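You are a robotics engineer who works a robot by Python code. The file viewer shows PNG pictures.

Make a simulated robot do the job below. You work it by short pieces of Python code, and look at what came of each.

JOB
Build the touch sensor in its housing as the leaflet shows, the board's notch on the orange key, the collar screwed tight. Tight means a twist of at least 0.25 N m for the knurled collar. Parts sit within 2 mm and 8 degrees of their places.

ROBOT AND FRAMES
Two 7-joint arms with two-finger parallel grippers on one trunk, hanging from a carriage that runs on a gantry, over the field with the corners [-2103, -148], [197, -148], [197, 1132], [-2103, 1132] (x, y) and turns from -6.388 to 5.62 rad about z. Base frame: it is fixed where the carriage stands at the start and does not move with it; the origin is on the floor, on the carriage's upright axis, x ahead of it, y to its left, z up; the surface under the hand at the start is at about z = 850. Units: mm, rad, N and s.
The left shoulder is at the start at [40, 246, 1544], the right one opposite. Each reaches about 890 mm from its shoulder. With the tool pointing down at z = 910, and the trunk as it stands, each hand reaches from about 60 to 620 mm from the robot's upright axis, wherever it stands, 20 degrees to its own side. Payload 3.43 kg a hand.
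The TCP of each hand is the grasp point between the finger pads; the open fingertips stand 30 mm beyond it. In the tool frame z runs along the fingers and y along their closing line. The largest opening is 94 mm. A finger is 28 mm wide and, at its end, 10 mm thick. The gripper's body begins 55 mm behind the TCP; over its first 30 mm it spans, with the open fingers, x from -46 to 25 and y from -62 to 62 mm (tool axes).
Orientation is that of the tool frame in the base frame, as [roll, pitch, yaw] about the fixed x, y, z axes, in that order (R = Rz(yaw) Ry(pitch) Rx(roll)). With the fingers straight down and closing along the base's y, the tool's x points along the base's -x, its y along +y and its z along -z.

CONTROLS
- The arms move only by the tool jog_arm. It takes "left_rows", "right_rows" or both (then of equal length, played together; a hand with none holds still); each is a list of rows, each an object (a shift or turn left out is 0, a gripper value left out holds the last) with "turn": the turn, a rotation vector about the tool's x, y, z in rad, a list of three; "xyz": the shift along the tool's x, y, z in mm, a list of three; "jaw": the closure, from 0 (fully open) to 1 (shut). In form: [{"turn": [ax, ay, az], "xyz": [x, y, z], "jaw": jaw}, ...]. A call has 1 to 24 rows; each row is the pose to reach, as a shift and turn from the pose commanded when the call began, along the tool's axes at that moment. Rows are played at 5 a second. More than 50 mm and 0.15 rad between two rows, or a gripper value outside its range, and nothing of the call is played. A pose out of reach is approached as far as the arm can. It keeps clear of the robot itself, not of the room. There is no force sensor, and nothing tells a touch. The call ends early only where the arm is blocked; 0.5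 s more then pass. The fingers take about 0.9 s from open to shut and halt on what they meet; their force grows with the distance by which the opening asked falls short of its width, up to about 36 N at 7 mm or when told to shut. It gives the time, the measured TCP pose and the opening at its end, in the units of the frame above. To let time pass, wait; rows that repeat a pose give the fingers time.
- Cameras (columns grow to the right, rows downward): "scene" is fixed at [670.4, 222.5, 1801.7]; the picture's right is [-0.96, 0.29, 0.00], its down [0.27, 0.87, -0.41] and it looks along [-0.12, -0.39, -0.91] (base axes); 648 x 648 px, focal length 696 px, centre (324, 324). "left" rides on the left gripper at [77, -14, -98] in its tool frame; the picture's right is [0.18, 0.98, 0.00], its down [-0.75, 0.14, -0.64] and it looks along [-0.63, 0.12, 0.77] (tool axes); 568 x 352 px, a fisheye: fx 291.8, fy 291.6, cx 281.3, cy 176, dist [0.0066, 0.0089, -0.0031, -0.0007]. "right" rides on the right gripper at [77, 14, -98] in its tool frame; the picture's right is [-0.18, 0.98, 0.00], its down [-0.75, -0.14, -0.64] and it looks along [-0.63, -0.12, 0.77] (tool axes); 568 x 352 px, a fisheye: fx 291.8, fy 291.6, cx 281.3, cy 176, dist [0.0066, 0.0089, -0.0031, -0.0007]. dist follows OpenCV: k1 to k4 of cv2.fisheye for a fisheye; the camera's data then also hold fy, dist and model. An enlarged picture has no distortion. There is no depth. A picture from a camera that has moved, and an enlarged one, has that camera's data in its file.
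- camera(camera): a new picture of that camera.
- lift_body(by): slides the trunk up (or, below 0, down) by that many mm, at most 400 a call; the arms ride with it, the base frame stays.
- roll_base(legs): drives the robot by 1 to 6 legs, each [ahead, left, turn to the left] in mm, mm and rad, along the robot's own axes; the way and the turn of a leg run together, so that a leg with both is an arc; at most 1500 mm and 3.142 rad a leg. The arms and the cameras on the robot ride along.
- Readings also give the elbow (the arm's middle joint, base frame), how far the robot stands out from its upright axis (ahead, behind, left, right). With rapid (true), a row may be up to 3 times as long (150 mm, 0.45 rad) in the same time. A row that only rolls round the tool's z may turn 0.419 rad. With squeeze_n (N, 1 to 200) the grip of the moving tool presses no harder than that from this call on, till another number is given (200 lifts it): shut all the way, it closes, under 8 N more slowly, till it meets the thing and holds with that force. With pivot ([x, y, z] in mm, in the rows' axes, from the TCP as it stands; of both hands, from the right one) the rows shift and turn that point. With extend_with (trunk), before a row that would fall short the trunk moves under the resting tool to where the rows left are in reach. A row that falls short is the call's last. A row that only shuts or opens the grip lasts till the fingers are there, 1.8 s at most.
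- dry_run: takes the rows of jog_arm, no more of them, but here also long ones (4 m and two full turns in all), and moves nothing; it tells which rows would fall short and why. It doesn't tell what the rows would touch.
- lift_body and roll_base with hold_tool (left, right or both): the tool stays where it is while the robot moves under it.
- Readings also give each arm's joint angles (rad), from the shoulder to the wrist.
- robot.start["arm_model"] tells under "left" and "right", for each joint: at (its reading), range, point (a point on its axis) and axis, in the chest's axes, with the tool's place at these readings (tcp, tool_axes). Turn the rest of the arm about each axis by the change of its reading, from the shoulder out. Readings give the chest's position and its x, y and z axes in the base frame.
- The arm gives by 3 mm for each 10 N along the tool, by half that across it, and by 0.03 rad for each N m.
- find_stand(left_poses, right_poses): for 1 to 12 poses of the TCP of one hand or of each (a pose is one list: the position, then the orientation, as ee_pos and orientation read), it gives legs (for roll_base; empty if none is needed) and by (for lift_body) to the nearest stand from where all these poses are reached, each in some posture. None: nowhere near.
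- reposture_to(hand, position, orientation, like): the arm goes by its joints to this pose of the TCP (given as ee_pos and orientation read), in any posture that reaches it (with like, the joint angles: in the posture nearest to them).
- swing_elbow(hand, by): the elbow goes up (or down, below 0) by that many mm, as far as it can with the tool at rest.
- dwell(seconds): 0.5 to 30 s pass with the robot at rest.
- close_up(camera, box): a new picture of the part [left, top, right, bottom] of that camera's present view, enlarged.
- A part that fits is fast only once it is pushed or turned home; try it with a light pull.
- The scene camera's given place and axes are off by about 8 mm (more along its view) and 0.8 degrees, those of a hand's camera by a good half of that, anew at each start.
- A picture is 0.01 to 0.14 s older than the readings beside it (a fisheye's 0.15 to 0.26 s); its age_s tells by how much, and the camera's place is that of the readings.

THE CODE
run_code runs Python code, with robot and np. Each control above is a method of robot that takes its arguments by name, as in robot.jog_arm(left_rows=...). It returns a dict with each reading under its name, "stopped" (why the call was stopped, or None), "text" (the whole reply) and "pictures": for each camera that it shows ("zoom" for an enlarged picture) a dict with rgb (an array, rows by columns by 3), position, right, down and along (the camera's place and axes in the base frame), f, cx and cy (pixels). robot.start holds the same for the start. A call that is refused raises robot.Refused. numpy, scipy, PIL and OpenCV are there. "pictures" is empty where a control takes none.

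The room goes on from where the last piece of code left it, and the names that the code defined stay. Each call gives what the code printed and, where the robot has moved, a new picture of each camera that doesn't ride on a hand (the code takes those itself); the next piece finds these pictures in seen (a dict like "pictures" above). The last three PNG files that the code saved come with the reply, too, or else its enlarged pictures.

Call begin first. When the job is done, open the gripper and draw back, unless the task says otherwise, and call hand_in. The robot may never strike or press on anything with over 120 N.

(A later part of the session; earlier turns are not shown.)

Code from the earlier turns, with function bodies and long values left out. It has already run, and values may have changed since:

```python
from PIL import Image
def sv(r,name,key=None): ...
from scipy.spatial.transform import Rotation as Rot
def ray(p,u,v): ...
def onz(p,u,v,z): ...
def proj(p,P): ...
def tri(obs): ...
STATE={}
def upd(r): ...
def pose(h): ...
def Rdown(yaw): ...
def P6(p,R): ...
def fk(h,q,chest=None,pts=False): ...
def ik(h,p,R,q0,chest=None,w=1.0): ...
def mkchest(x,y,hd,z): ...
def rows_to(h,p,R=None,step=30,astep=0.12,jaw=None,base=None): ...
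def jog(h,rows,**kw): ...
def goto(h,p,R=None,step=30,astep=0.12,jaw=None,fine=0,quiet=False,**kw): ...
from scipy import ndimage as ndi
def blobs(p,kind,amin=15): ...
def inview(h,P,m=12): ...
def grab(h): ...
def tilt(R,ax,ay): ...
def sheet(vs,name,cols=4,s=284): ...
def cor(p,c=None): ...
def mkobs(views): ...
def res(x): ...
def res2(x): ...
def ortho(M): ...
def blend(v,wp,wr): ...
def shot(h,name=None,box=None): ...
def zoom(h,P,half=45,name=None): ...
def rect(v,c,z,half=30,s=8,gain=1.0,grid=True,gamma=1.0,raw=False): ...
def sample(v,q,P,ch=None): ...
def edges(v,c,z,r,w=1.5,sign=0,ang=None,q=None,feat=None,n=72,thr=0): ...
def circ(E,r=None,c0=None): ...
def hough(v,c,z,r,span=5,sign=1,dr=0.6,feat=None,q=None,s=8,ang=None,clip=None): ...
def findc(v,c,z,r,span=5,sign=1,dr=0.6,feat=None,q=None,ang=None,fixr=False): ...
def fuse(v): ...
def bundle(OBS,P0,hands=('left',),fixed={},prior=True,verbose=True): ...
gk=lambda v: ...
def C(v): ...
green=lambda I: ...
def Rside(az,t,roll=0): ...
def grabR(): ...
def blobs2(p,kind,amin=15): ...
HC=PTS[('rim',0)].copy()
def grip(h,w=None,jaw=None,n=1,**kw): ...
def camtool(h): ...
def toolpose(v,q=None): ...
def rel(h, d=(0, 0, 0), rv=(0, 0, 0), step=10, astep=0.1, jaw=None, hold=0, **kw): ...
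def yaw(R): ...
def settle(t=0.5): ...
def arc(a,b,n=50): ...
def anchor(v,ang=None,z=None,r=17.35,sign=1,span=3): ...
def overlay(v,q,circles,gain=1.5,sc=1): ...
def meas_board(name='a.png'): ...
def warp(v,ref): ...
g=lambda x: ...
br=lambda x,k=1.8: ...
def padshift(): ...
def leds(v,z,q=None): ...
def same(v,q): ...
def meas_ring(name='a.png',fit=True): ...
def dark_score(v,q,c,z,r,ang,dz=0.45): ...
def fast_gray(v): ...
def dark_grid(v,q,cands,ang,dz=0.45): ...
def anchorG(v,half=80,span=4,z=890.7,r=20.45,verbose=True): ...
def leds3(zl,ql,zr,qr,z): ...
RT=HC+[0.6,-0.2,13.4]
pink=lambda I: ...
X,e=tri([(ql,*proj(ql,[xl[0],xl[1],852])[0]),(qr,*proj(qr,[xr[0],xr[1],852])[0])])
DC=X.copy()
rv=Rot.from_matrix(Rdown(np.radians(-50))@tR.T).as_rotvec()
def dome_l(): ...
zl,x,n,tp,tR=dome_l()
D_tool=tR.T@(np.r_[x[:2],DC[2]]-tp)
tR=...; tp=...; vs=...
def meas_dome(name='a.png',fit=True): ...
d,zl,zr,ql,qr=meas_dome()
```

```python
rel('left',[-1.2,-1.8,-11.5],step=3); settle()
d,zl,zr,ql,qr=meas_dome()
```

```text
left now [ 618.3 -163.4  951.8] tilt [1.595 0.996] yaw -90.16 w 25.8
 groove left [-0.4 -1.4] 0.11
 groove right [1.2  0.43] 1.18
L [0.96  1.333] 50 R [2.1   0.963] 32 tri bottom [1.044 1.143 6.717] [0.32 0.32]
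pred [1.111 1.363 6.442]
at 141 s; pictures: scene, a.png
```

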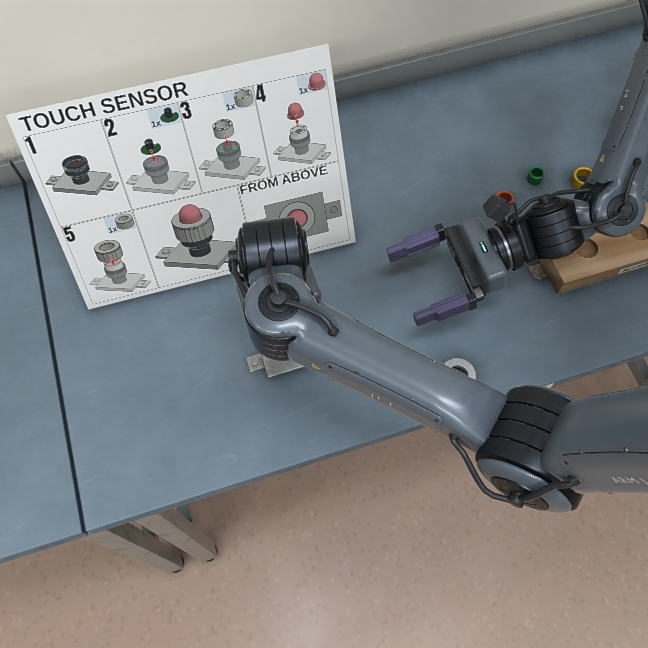

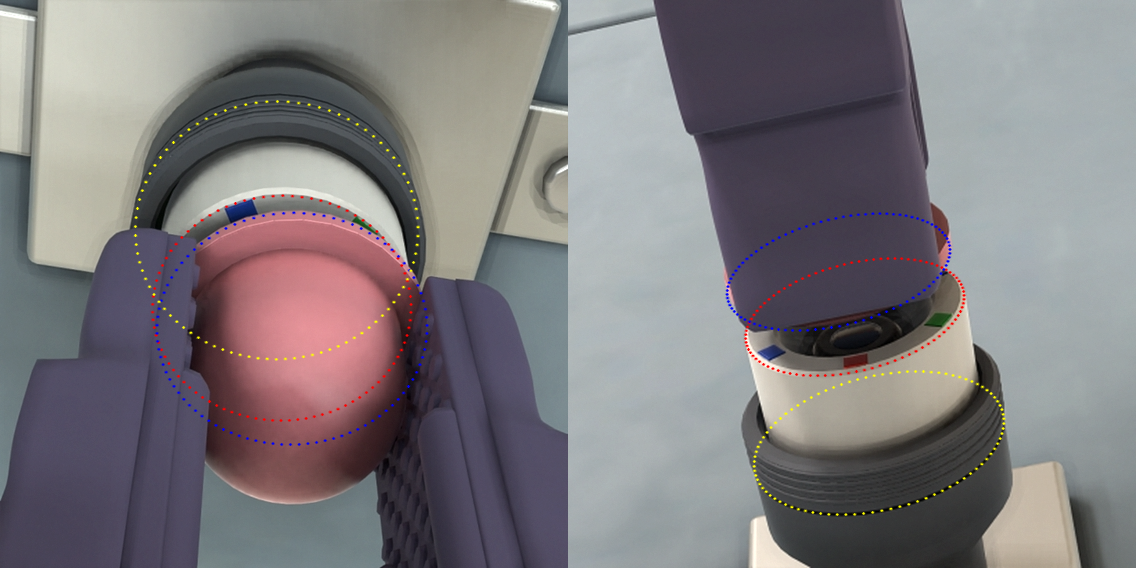

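```python
def meas_dome(name='a.png',fit=True):
    zl=zoom('left',HC+[0,0,12],66); zr=zoom('right',HC+[0,0,16],36)
    ql=anchor(zl,arc(35,150),span=2); qr=anchorG(zr)
    tp,tR=toolpose(zl,ql); B=tp+tR@D_tool; zb=B[2]; X=B
    if fit:
        xl,e1,n1=findc(zl,B,zb,17.1,span=2,dr=0,sign=-1,q=ql,feat=pink,ang=arc(45,135),fixr=True)
        xr,e2,n2=findc(zr,B,zb,17.1,span=3,dr=0,sign=-1,q=qr,feat=pink,ang=arc(80,280),fixr=True)
        X,e=tri([(ql,*proj(ql,[xl[0],xl[1],zb])[0]),(qr,*proj(qr,[xr[0],xr[1],zb])[0])])
        print('L',xl[:2]-RT[:2],n1,'R',xr[:2]-RT[:2],n2,'tri bottom',X-RT,np.round(e,2))
    print('pred',B-RT)
    cs=[(RT,16.6,(255,0,0)),(X,17.1,(0,0,255)),(np.r_[HC[:2],890.7],20.45,(255,255,0))]
    sheet([overlay(zl,ql,cs,1.3),overlay(zr,qr,cs,1.3)],name,2,568); return X-RT,zl,zr,ql,qr
d,zl,zr,ql,qr=meas_dome()
rel('left',[-d[0]*0.8-0.1,-d[1]*0.8,3.2-d[2]],step=1.2); settle()
d,zl,zr,ql,qr=meas_dome()
```

```text
anchor left [-0.513  0.02 ] 0.076 43
 groove right [1.2  0.43] 1.18
L [ 1.072 -0.094] 50 R [2.093 1.013] 32 tri bottom [0.867 0.685 7.199] [0.28 0.28]
pred [ 1.224 -0.057  6.442]
left now [ 617.7 -164.3  946.8] tilt [1.595 0.996] yaw -90.16 w 25.8
 anchor left [0.004 0.213] 0.076 49
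 groove right [1.17 0.4 ] 1.16
L [-0.022 -1.17 ] 50 R [2.108 0.616] 26 tri bottom [-0.351  0.12   3.065] [0.37 0.37]
pred [ 0.087 -1.124  1.63 ]
at 143 s; pictures: scene, a.png
```

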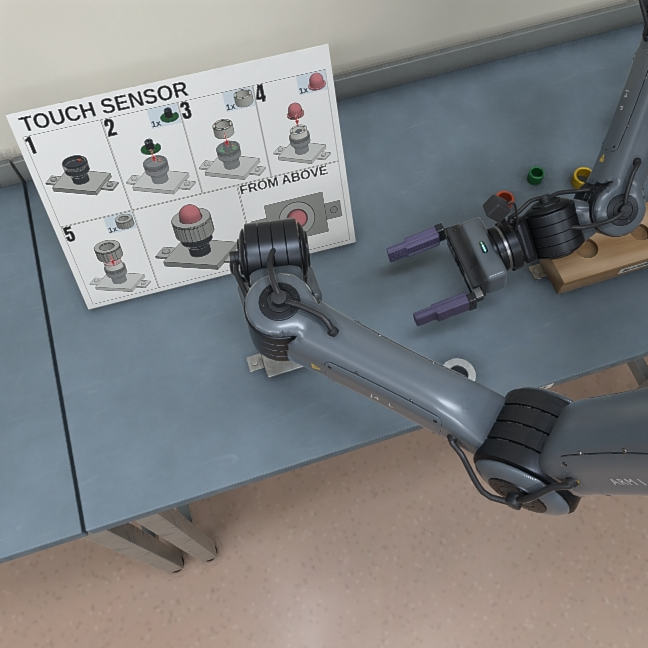

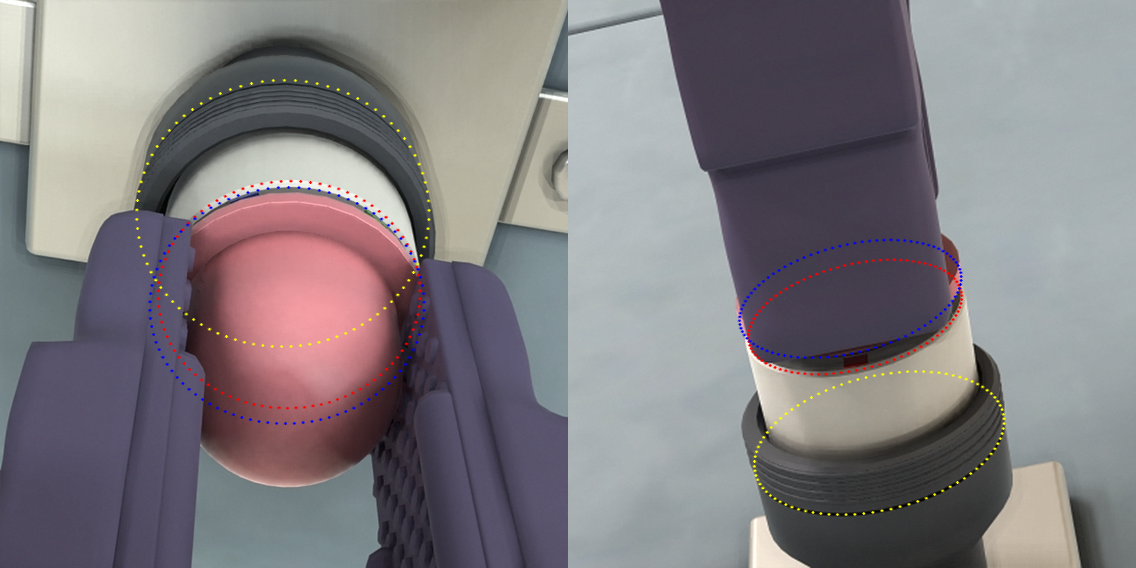

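```python
rel('left',[0.05,0.1,-2.2],step=0.7); settle()
d,zl,zr,ql,qr=meas_dome('a.png')
rel('left',[0,0,-1.8],step=0.7); settle()
d,zl,zr,ql,qr=meas_dome('b.png')
```

```text
left now [ 617.6 -163.4  945.3] tilt [1.595 0.996] yaw -90.16 w 25.8
 anchor left [-0.208  0.623] 0.078 46
 groove right [0.77 0.6 ] 1.17
L [-0.34  -0.877] 50 R [-0.451  0.178] 24 tri bottom [-0.553 -0.184  0.338] [0.43 0.43]
pred [-0.232 -0.767 -0.009]
left now [ 616.8 -163.8  944.7] tilt [-0.593  0.002] yaw -90.16 w 25.9
 anchor left [-0.275  0.148] 0.082 46
 groove right [1.09 0.51] 1.18
L [-0.34  -1.032] 50 R [0.445 0.145] 29 tri bottom [-0.566 -0.21   0.164] [0.34 0.34]
pred [-0.268 -0.884 -0.565]
at 146 s; pictures: scene, a.png, b.png
```

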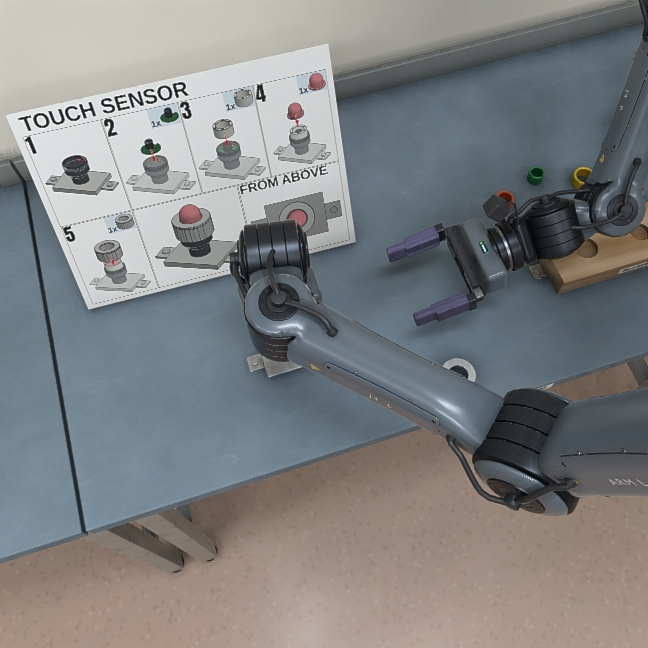

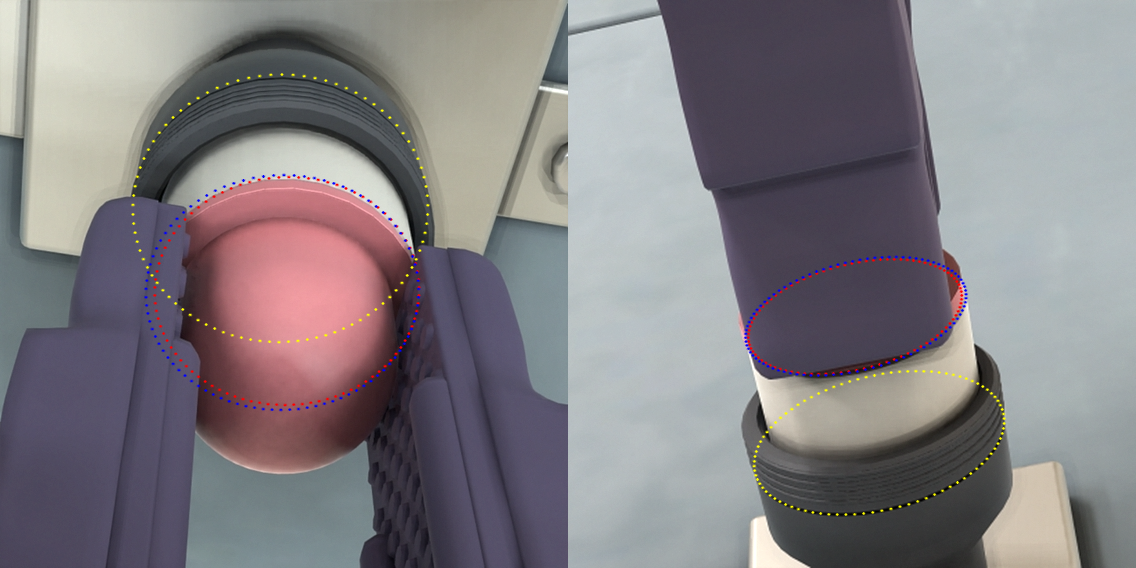

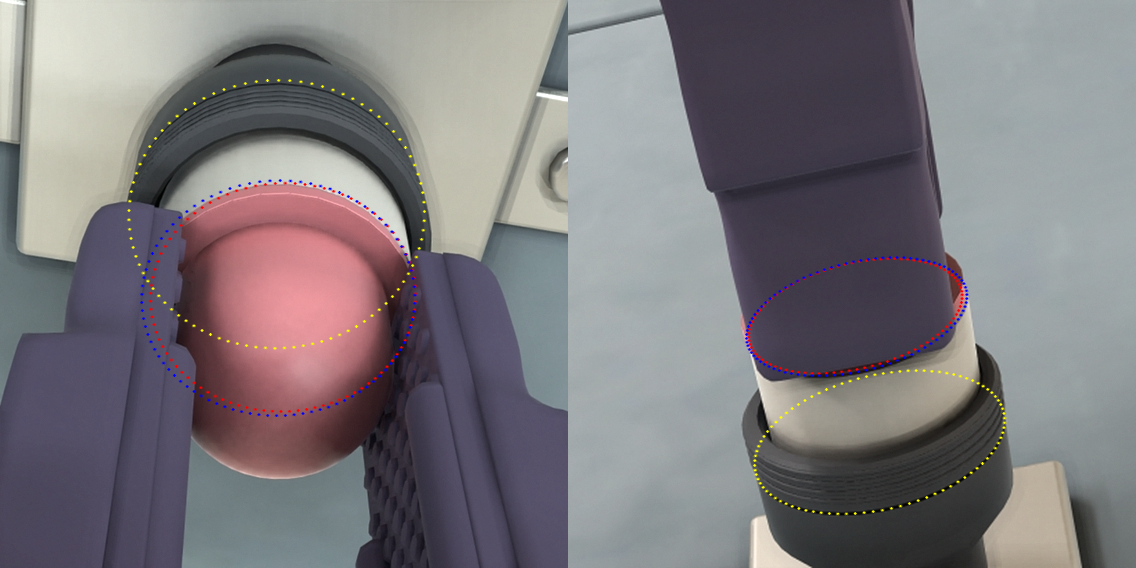

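```python
rel('left',[0,0,0.7],step=1); 
jog('left',[dict(jaw=1-w/94) for w in (30,34,40,46,46)]); settle()
rel('left',[0,0,30],step=5); rel('left',[0,0,10],step=10,jaw=0.2); settle()
def insp(name):
    zl=zoom('left',HC+[0,0,18],55); zr=zoom('right',HC+[0,0,16],36)
    ql=anchor(zl,arc(35,150),span=2); qr=anchorG(zr); zb=RT[2]+0.3
    xl,e1,n1=findc(zl,RT,zb,17.0,span=2,dr=0,sign=-1,q=ql,feat=pink,ang=arc(20,170),fixr=True)
    xr,e2,n2=findc(zr,RT,zb,17.0,span=3,dr=0,sign=-1,q=qr,feat=pink,ang=arc(100,260),fixr=True)
    X,e=tri([(ql,*proj(ql,[xl[0],xl[1],zb])[0]),(qr,*proj(qr,[xr[0],xr[1],zb])[0])]); print('flange bottom - rim centre',X-HC,e,n1,n2)
    sheet([br(zl['rgb'],1.2),br(zr['rgb'],1.2)],name,2,568); return X
DF=insp('a.png')
```

```text
left now [ 616.9 -163.9  944.8] tilt [-0.593  2.   ] yaw -89.99 w 25.8
left now [ 617.5 -163.5  973.3] tilt [4.596 0.983] yaw -90.22 w 45.8
left now [ 616.  -164.7  984.6] tilt [4.596 0.983] yaw -90.22 w 74.9
 anchor left [-0.708 -1.177] 0.087 45
 groove right [0.77 0.51] 1.19
flange bottom - rim centre [ 0.462 -0.119 13.875] [np.float64(0.2420150281158908), np.float64(0.24201502811597467)] 47 50
at 152 s; pictures: scene, a.png
```

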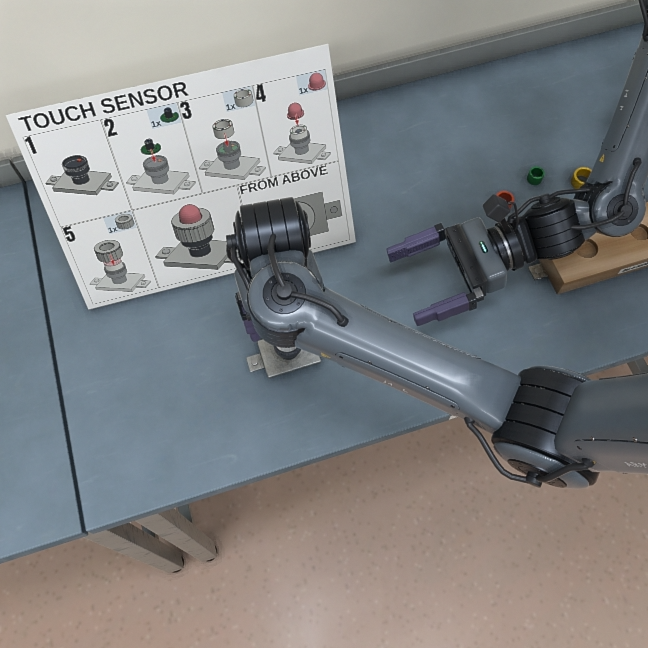

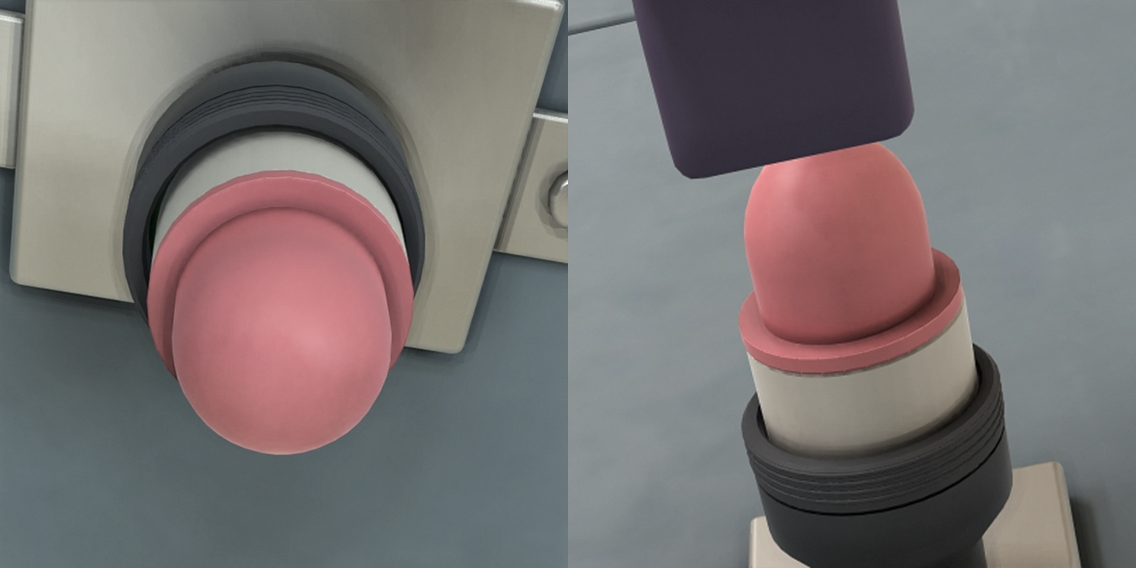

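```python
CC=np.array([392,-50,873.])
rel('left',[0,10,15],step=15)
pR=[345,-275,985]; RR=Rside(0.75,0.3)
print(robot.dry_run(right_rows=rows_to('right',pR,RR)[:24])['text'])
goto('right',pR,RR)
goto('left',[520,-70,1000],Rdown(np.radians(-70)),step=25)
print(robot.dry_run(left_rows=rows_to('left',[CC[0],CC[1],960],Rdown(np.radians(-60)))[:24])['text'])
shot('right','a.png'); shot('scene','b.png',[410,325,510,425])
```

```text
left now [ 616.6 -153.3  998.8] tilt [ 4.589 -1.017] yaw -90.22 w 74.9
every row is in reach
right at [ 345.2 -277.2  988. ] err [ 0.2 -2.2  3. ] rot err [-0.003  0.004  0.005] w 93.7 q [0.942, 0.934, -2.154, 1.62, 0.33, 0.616, -2.379]
left at [ 558.2 -104.7  997.7] err [ 38.2 -34.7  -2.3] rot err [ 0.003 -0.002 -0.141] w 74.9 q [0.016, 0.162, -0.595, 1.838, 0.63, -1.808, -0.663]
left hand would fall short: row 1, 2, 3, 4, 5, 6 (row 1: the arm would meet the robot's body; short by 29.0 mm and 0.052 rad; another posture of the arm reaches the last pose; with extend_with the robot looks for a place from which the rows are in reach)
at 158 s; pictures: scene, a.png, b.png
```

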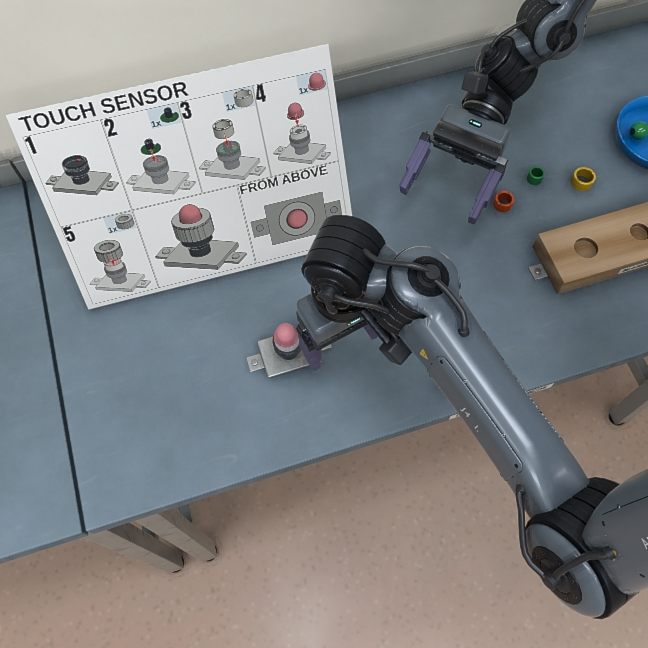

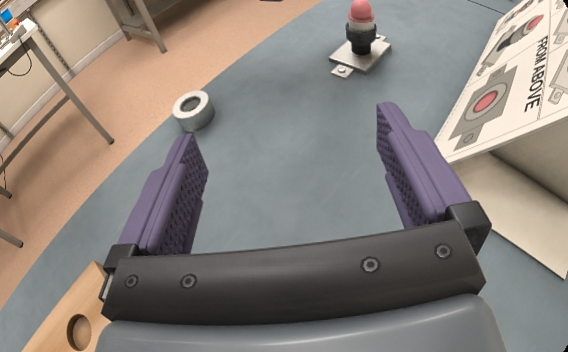

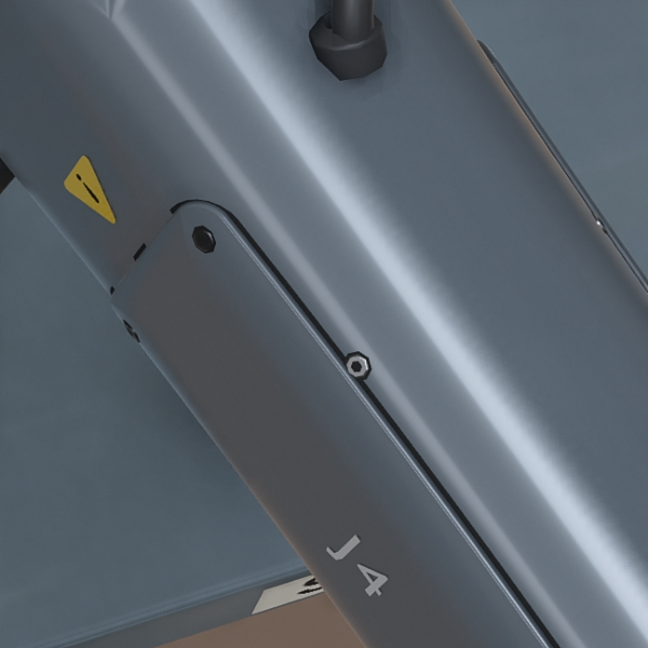

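```python
def safe_goto(h,p,R=None,**kw):
    R=pose(h)[1] if R is None else R
    t=robot.dry_run(**{h+'_rows':rows_to(h,p,R,kw.get('step',30),kw.get('astep',0.12))[:24]})['text']
    if 'every row' not in t: print('NOT MOVED:',t); return None
    return goto(h,p,R,**kw)
r=safe_goto('left',[545,-85,960],step=15)
if r: r=safe_goto('left',[CC[0],CC[1],950],Rdown(np.radians(-55)),step=20)
settle()
zl=zoom('left',CC+[0,0,-10],60); zr=zoom('right',CC+[0,0,-10],32); sheet([zl,zr],'a.png',2,568)
```

```text
left at [545.7 -84.2 961.5] err [0.7 0.8 1.5] rot err [ 0.002  0.    -0.   ] w 74.9 q [-0.077, 0.138, -0.557, 1.806, 0.63, -1.695, -0.707]
left at [392.3 -48.9 949.1] err [ 0.3  1.1 -0.9] rot err [-0.001 -0.004 -0.003] w 74.9 q [-0.117, 0.326, -1.084, 1.951, 0.869, -1.628, -0.005]
at 161 s; pictures: scene, a.png
```

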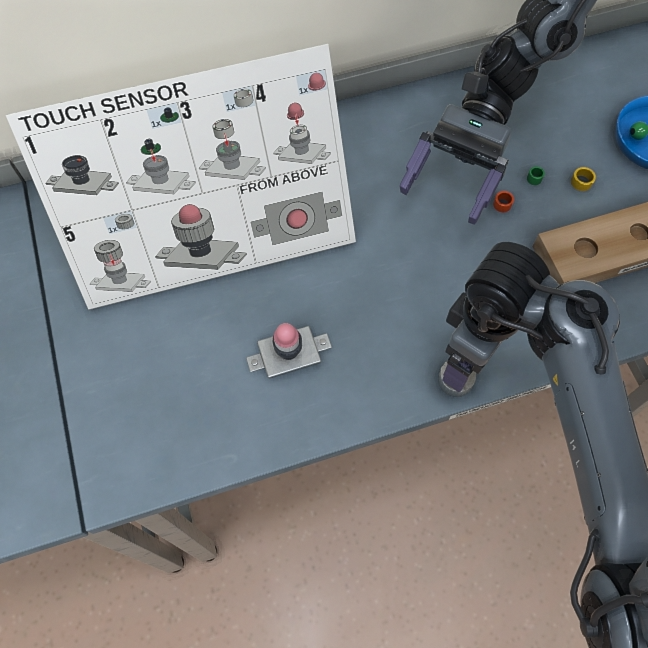

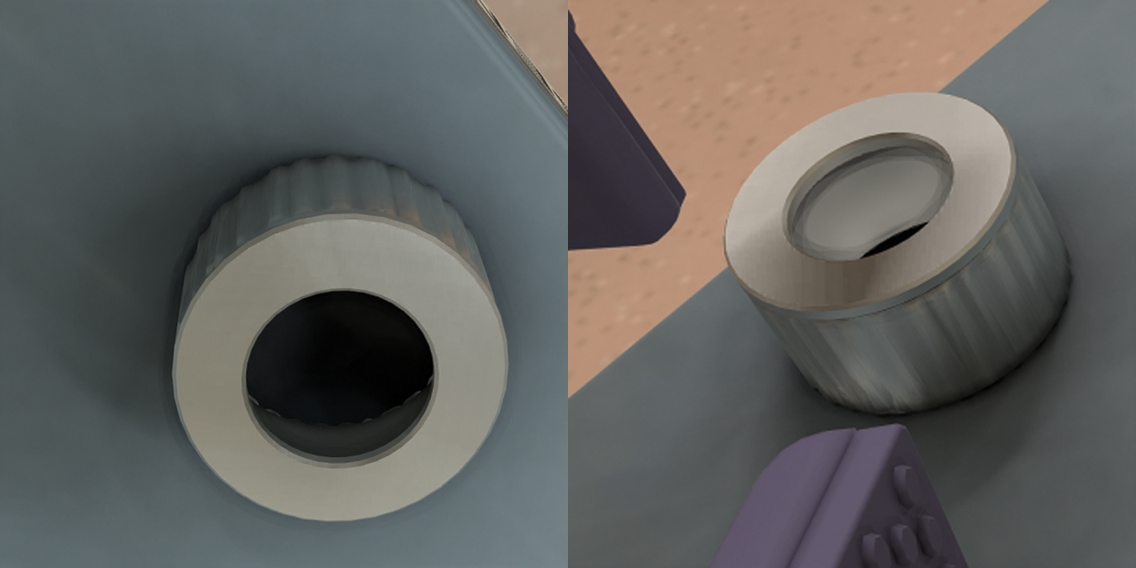

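```python
ql,qr=C(zl),C(zr)
X,e=tri([(ql,340,372),(qr,302,198)]); print(X,e)
warm=lambda I:np.log(I[:,0]+5)-np.log(I[:,2]+5)
for it in range(2):
    xl,e1,n1=findc(zl,X,X[2],14.3,span=3,dr=1.2,sign=1); xr,e2,n2=findc(zr,X,X[2],xl[2],span=3,dr=0.6,sign=1); print(xl,n1,xr,n2)
    X,e=tri([(ql,*proj(ql,[xl[0],xl[1],X[2]])[0]),(qr,*proj(qr,[xr[0],xr[1],X[2]])[0])]); print(X,e)
print(findc(zl,X,X[2],24.5,span=1,dr=1.5,sign=-1,feat=warm))
CC=X.copy()
cs=[(CC,xl[2],(255,0,0)),(CC,25,(0,0,255)),(np.r_[CC[:2],850.8],25,(255,255,0)),(np.r_[CC[:2],850.8],21,(0,255,0))]
sheet([overlay(zl,ql,cs,1.4),overlay(zr,qr,cs,1.4)],'a.png',2,568)
```

```text
[402.119 -47.177 875.434] [np.float64(0.7963597759119992), np.float64(0.7963597759119436)]
[402.26  -48.111  13.999] 69 [403.196 -45.741  14.728] 65
[402.138 -47.731 876.805] [np.float64(0.40218077987292544), np.float64(0.4021807798728957)]
[401.695 -47.676  13.887] 71 [402.583 -47.545  14.64 ] 66
[402.136 -47.737 876.804] [np.float64(0.40863246999919106), np.float64(0.40863246999906416)]
(array([401.646, -47.555,  24.721]), np.float64(0.04071120698289832), 60)
at 161 s; pictures: a.png
```

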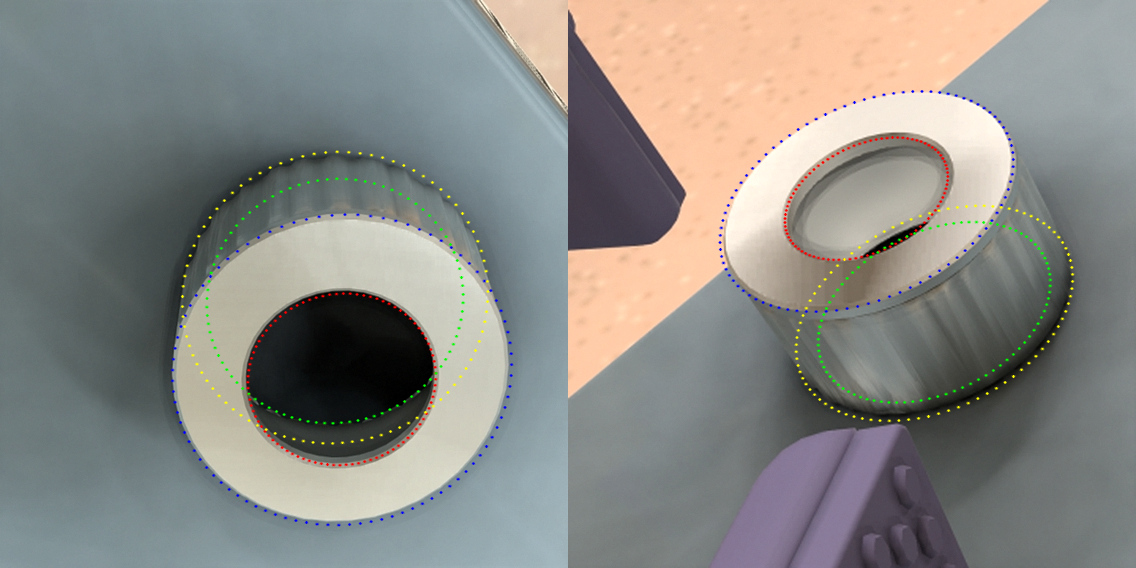

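```python
CC=np.array([401.7,-47.6,876.5])
def col_l():
    zl=zoom('left',CC+[0,0,-5],80); x,e,n=findc(zl,CC,CC[2],24.7,span=4,dr=0.3,sign=-1,feat=warm); x2,e2,n2=findc(zl,x,CC[2],14.0,span=1.5,dr=0.6,sign=1); tp,tR=toolpose(zl); print('collar',x,n,x2,n2,'tcp',tp,tR[:2,2]); return zl,x,n,tp,tR
tp,tR=toolpose(zl); rv=Rot.from_matrix(Rdown(np.radians(-55))@tR.T).as_rotvec()
rel('left',np.r_[CC[:2],915]-tp,rv,step=10); settle()
zl,x,n,tp,tR=col_l(); vs=[zl]
if n>35 and np.linalg.norm(x[:2]-tp[:2])<4:
    rel('left',np.r_[x[:2],886]-tp,step=5); settle()
    zl,x,n,tp,tR=col_l(); vs+=[zl,zoom('right',CC+[0,0,-10],36)]
sheet(vs,'a.png',3,520)
```

```text
left now [402.9 -48.1 915.3] tilt [0.484 0.342] yaw -54.75 w 74.9
collar [402.808 -47.911  24.87 ] 58 [402.867 -47.968  13.956] 72 tcp [402.352 -47.779 915.887] [0. 0.]
left now [401.3 -48.1 885.9] tilt [0.484 0.343] yaw -54.69 w 74.9
collar [401.298 -47.84   24.69 ] 49 [401.293 -47.913  13.857] 67 tcp [401.259 -47.79  886.197] [ 0. -0.]
at 165 s; pictures: scene, a.png
```

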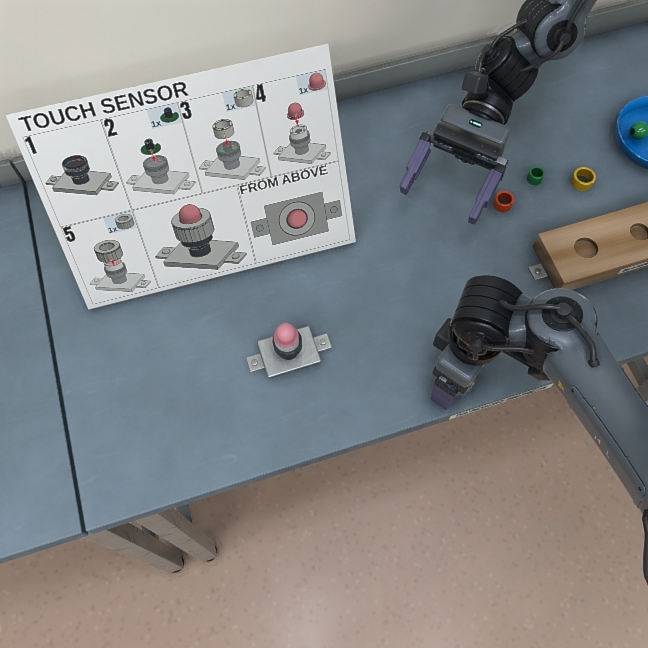

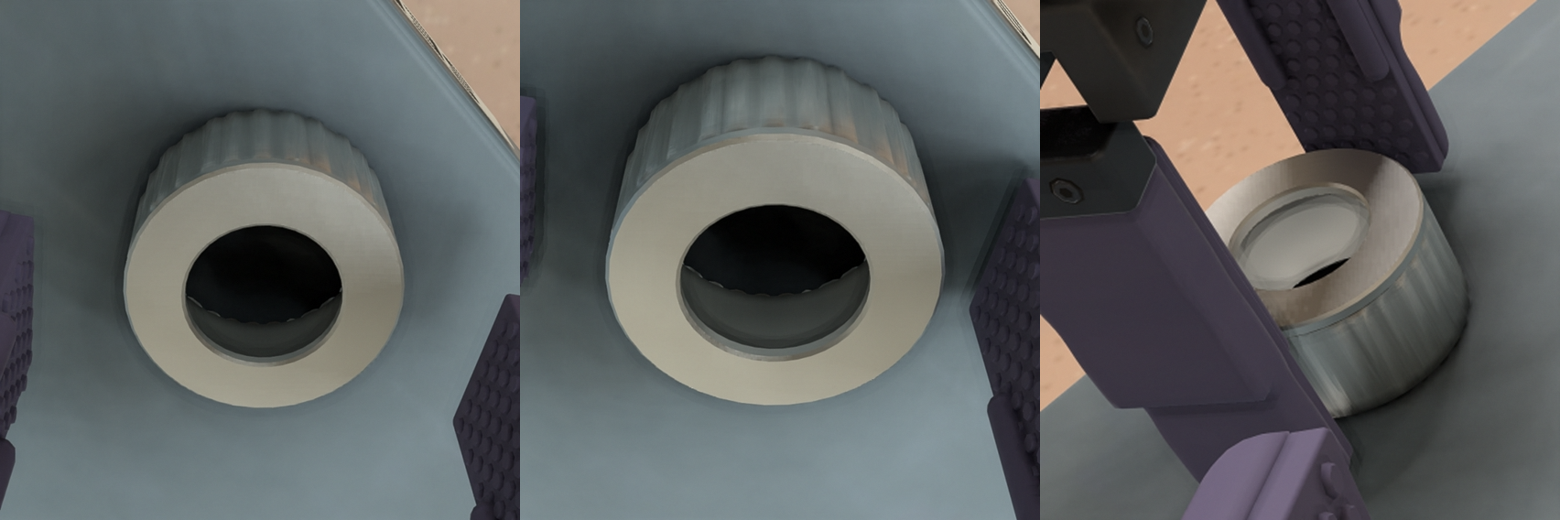

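```python
grip('left',jaw=1.0,n=3,squeeze_n=20); settle()
zl,x,n,tp,tR=col_l(); K_tool=tR.T@(np.r_[x[:2],CC[2]]-tp); print(K_tool); KG=zl
if 46<STATE['left_width']<52:
    rel('left',[0,0,10],step=4); rel('left',[0,0,45],step=15)
    r=safe_goto('left',[510,-100,950],Rdown(np.radians(0)),step=15,astep=0.1)
    if r: r=safe_goto('left',[530,-125,985],Rdown(np.radians(90)),step=15,astep=0.1)
    settle(); tp,tR=pose('left'); zl=zoom('left',tp+tR@K_tool+[0,0,-5],80)
    sheet([KG,zl],'a.png',2,568)
```

```text
width 49.6
collar [400.967 -48.025  24.679] 57 [400.958 -48.1    13.855] 61 tcp [401.28  -47.798 886.174] [ 0. -0.]
[-0.001 -0.39   9.674]
left now [402.4 -48.  896. ] tilt [ 1.638 -1.291] yaw -54.75 w 49.6
left now [401.  -48.3 941.5] tilt [-1.3  -0.92] yaw -54.69 w 49.6
left at [ 512.6 -100.1  951.4] err [ 2.6 -0.1  1.4] rot err [-0.004  0.001 -0.002] w 49.6 q [0.028, 0.136, -0.799, 1.702, 1.183, -1.696, 0.337]
left at [ 528.2 -125.1  980.7] err [-1.8 -0.1 -4.3] rot err [ 0.001 -0.002 -0.001] w 49.6 q [0.171, 0.18, -0.89, 1.7, 1.199, -1.834, 1.976]
at 176 s; pictures: scene, a.png
```

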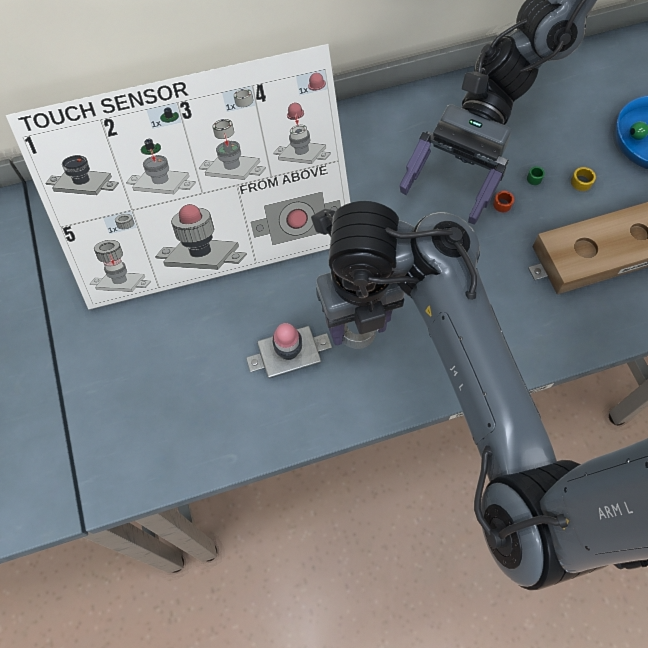

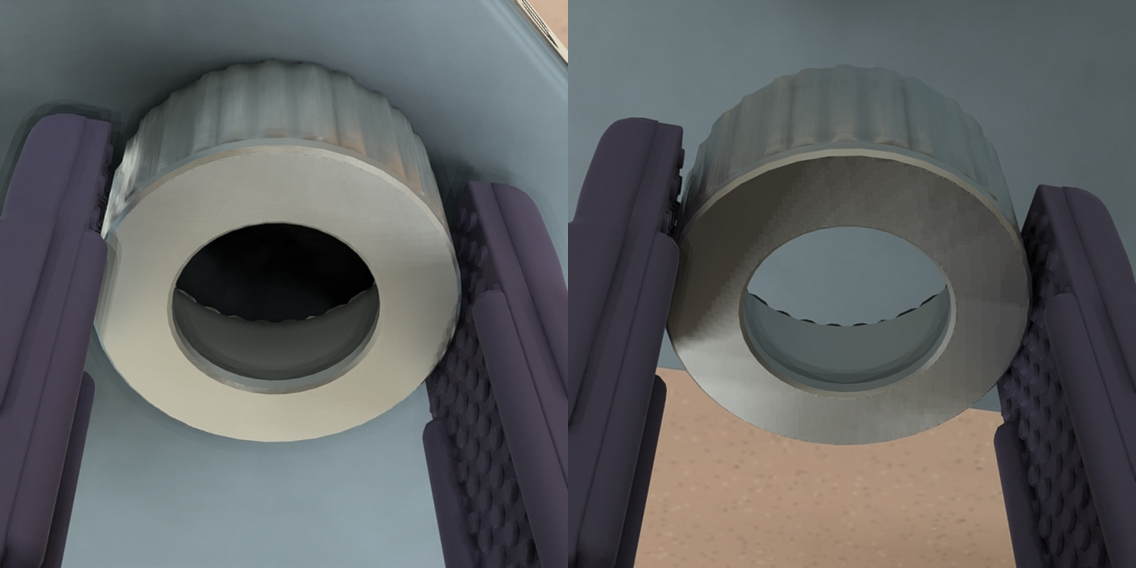

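```python
rel('left',[0,0,5],step=5)
r=safe_goto('left',[HC[0],HC[1],985],Rdown(np.radians(90)),step=12)
r=safe_goto('right',[415,-172,950],Rside(0,0.18)); settle()
zl=zoom('left',HC+[0,0,35],85); zr=zoom('right',HC+[0,0,28],48)
ql=anchor(zl,arc(-150,-30),span=3); qr=anchorG(zr)
tp,tR=toolpose(zl,ql); T=tp+tR@K_tool; print('top',T-HC)
cs=[(HC,17.35,(255,0,0)),(T,24.7,(0,0,255)),(T+tR[:,2]*25.7,24.7,(255,255,0))]
sheet([overlay(zl,ql,cs,1.3),overlay(zr,qr,cs,1.3)],'a.png',2,568)
```

```text
left now [ 527.9 -124.2  986.8] tilt [-0.593  0.003] yaw 89.7 w 49.6
left at [ 617.4 -163.7  987.5] err [ 0.022 -0.87   2.5  ] rot err [ 0.001 -0.002  0.005] w 49.6 q [0.284, 0.026, -0.611, 1.443, 1.105, -1.775, 1.782]
right at [ 414.2 -172.7  948.6] err [-0.8 -0.7 -1.4] rot err [-0.006  0.002 -0.006] w 93.7 q [0.346, 0.552, -1.873, 1.52, 1.0, 0.003, -2.478]
 anchor left [ 0.695 -1.133] 0.058 45
 groove right [2.23 0.34] 1.07
top [ 0.523 -0.293 78.668]
at 181 s; pictures: scene, a.png
```

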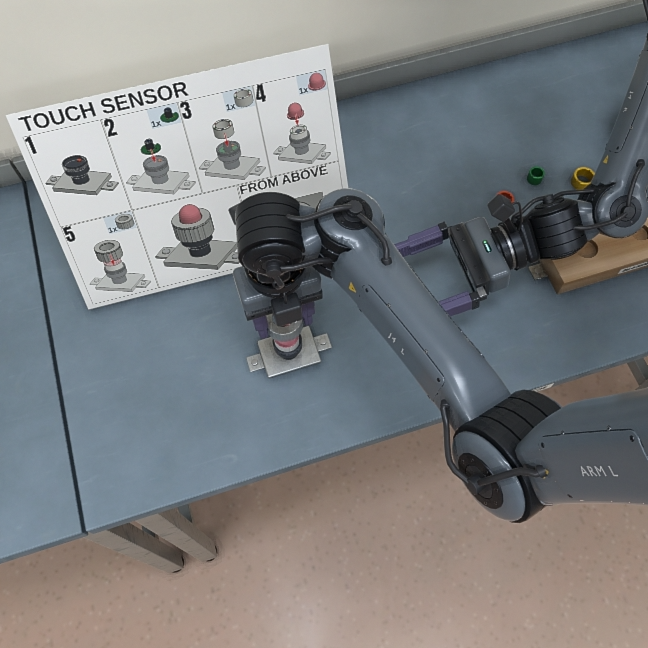

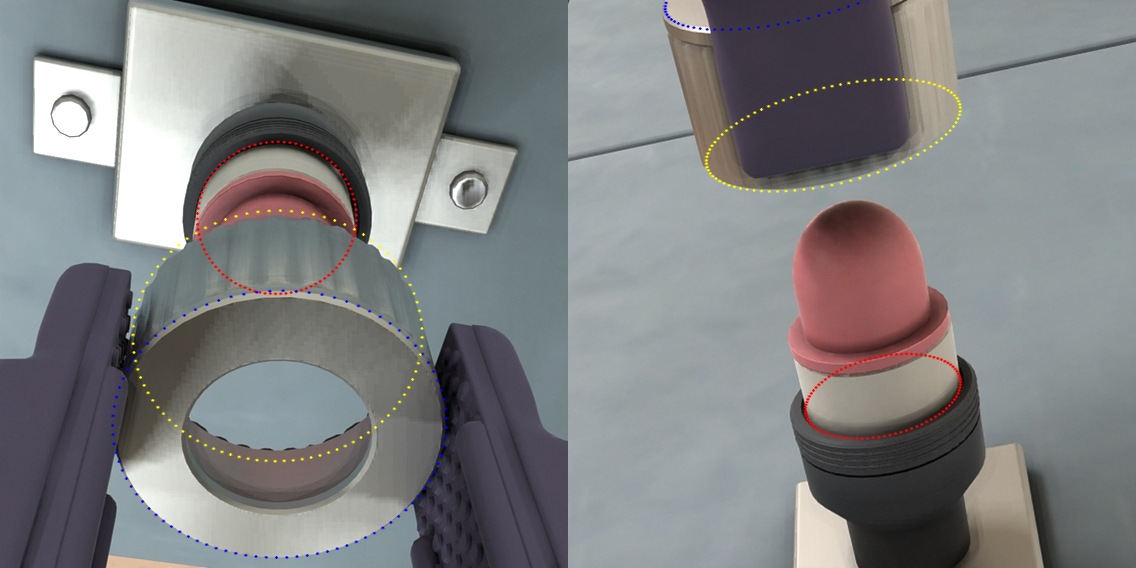

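```python
print(tri([(ql,460,62),(qr,1024-568,447)]))
ZP=859.0
def gmag(v,q,z,half=62,s=5):
    n=int(2*half*s); g=(np.arange(n)+.5)/s-half; X,Y=np.meshgrid(HC[0]+g,HC[1]+g)
    I=sample(v,q,np.c_[X.ravel(),Y.ravel(),np.full(n*n,z)]); f=np.log(I.mean(1)+5).reshape(n,n); bad=np.isnan(f); f[bad]=np.nanmean(f)
    m=np.hypot(ndi.gaussian_filter(f,1.2,order=(0,1)),ndi.gaussian_filter(f,1.2,order=(1,0))); m[ndi.binary_dilation(bad,iterations=5)]=0
    return np.sqrt(m),X,Y
PL=shot('left',None,[170,0,400,230]); qPL=same(PL,ql)
m,X_,Y_=gmag(PL,qPL,ZP); Image.fromarray(rect({**qPL,'rgb':PL['rgb']},HC,ZP,62,5,1.0,raw=True)).save('b.png')
rel('left',[-0.3,0.2,-38],step=4); settle()
zl=zoom('left',HC+[0,0,20],85); zr=zoom('right',HC+[0,0,10],44); qr=anchorG(zr); ql=C(zl)
tp,tR=toolpose(zl,ql); T=tp+tR@K_tool; print('top',T-HC)
cs=[(T,24.7,(0,0,255)),(T+tR[:,2]*25.2,24.4,(255,255,0))]
sheet([overlay(zl,ql,cs,1.3),overlay(zr,qr,cs,1.3)],'a.png',2,568)
```

```text
(array([ 588.199, -196.046,  895.259]), [np.float64(4.677639028698855), np.float64(4.677639028698805)])
left now [ 618.5 -162.9  947. ] tilt [0.578 3.003] yaw 90.27 w 49.6
 groove right [ 2.2  -0.06] 0.99
top [ 1.232  0.142 39.802]
at 184 s; pictures: scene, b.png, a.png
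```

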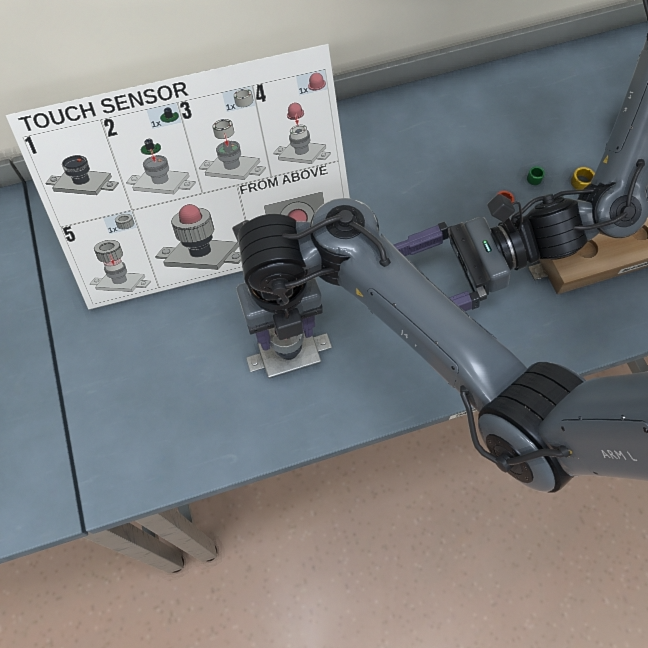

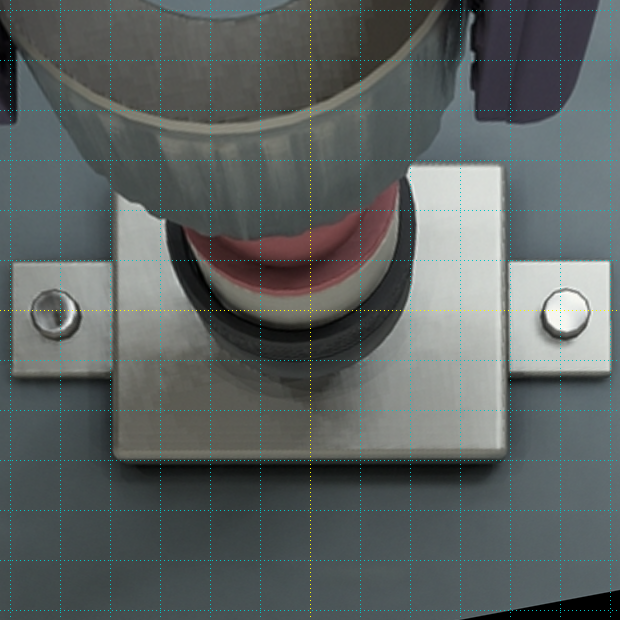

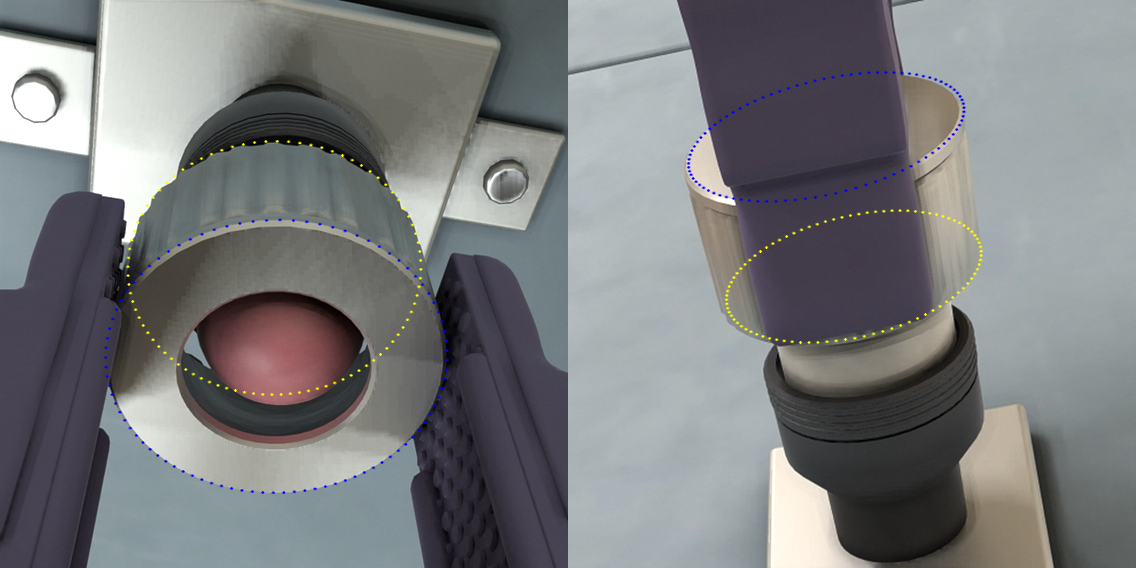

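```python
mREF,X_,Y_=gmag(PL,qPL,ZP); dx_,dy_=X_-HC[0],Y_-HC[1]
MASK=(((np.abs(np.abs(dx_)-39.3)<2.5)&(dy_>-31)&(dy_<-14))|((np.abs(dy_+28.3)<2.0)&(np.abs(dx_)<42)))
def anchorP(v,q=None):
    q=q or C(v); m,_,_=gmag(v,q,ZP); best=[]; a=mREF[MASK]-mREF[MASK].mean(); iy,ix=np.nonzero(MASK); S_=np.zeros((31,31))
    for i in range(31):
        for j in range(31):
            b=m[iy+i-15,ix+j-15]; b=b-b.mean(); S_[i,j]=a@b/np.linalg.norm(a)/np.linalg.norm(b)
    Z=ndi.zoom(S_,8,order=3,grid_mode=False); k=np.unravel_index(Z.argmax(),Z.shape); off=(np.array(k[::-1])*30/(Z.shape[0]-1)-15)/5
    q=dict(q); q['position']=q['position']-np.r_[off,0]; print(' plate',off,Z.max().round(2)); return q
def meas_col(name='a.png',plate=True):
    zl=zoom('left',HC+[0,0,12],88); zr=zoom('right',HC+[0,0,8],40); qr=anchorG(zr)
    P_=shot('left',None,[170,0,400,230]); ql=same(zl,anchorP(P_)) if plate else C(zl)
    tp,tR=toolpose(zl,ql); T=tp+tR@K_tool
    xl,e1,n1=findc(zl,T,T[2],14.0,span=1.5,dr=0.6,sign=0,q=ql)
    print('pred top',T-HC,'hole fit',xl[:2]-HC[:2],xl[2],n1,'tilt',tR[:2,2]*1000)
    # side view: silhouette edges of the collar near its top
    out=[]
    for sg in (1,-1):
        ys=np.arange(22,28,0.05); I=0
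        for dz in (-1.2,-1.6,-2): I=I+sample(zr,qr,np.c_[np.full(len(ys),T[0]-2),HC[1]+sg*ys,np.full(len(ys),T[2]+dz)])
        g=np.linalg.norm(ndi.gaussian_filter1d(np.log(I),3,axis=0,order=1),axis=1); out.append(sg*ys[g.argmax()])
    print('side edges',np.round(out,2),'centre y',np.mean(out).round(2))
    cs=[(T,24.7,(0,0,255)),(T+tR[:,2]*25.2,24.4,(255,255,0)),(np.r_[HC[:2],890.7],20.45,(255,0,0))]
    sheet([overlay(zl,ql,cs,1.3),overlay(zr,qr,cs,1.3)],name,2,568); return T-HC,np.mean(out)
d,ys=meas_col()
```

```text
groove right [ 2.11 -0.03] 1.13
 plate [-0.061 -0.328] 0.95
pred top [ 1.292  0.47  39.802] hole fit [1.377 0.482] 13.853085030543616 66 tilt [0.456 0.681]
side edges [ 25.2  -22.85] centre y 1.18
at 184 s; pictures: a.png
```

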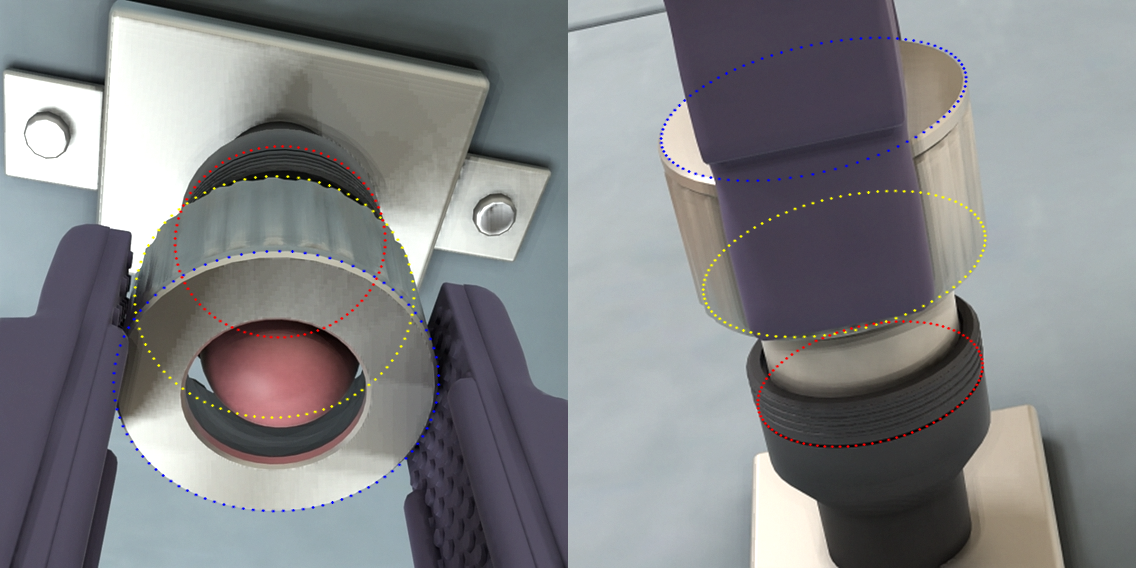

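```python
rel('left',[-0.9,-0.6,-3],step=1.2); settle()
d,ys=meas_col('a.png')
rel('left',[-(d[0]-0.2)*0.7,-(0.5*d[1]+0.5*ys-0.3)*0.7,30.5-d[2]],step=1.2); settle()
d,ys=meas_col('b.png')
```

```text
left now [ 616.3 -164.1  945.2] tilt [0.588 1.003] yaw 90.27 w 49.6
 groove right [ 2.2  -0.03] 1.08
 plate [-0.279 -0.887] 0.95
pred top [-0.283 -0.19  37.644] hole fit [-0.211 -0.18 ] 13.848158419738944 65 tilt [0.439 0.24 ]
side edges [ 24.65 -23.7 ] centre y 0.48
left now [ 617.5 -162.9  938. ] tilt [0.588 1.003] yaw 90.27 w 49.6
 groove right [ 2.23 -0.11] 1.12
 plate [ 0.668 -0.498] 0.94
pred top [-0.079  0.33  30.696] hole fit [-0.16   0.901] 14.434009636101447 60 tilt [0.853 0.432]
side edges [ 25.1  -23.35] centre y 0.88
at 188 s; pictures: scene, a.png, b.png
```

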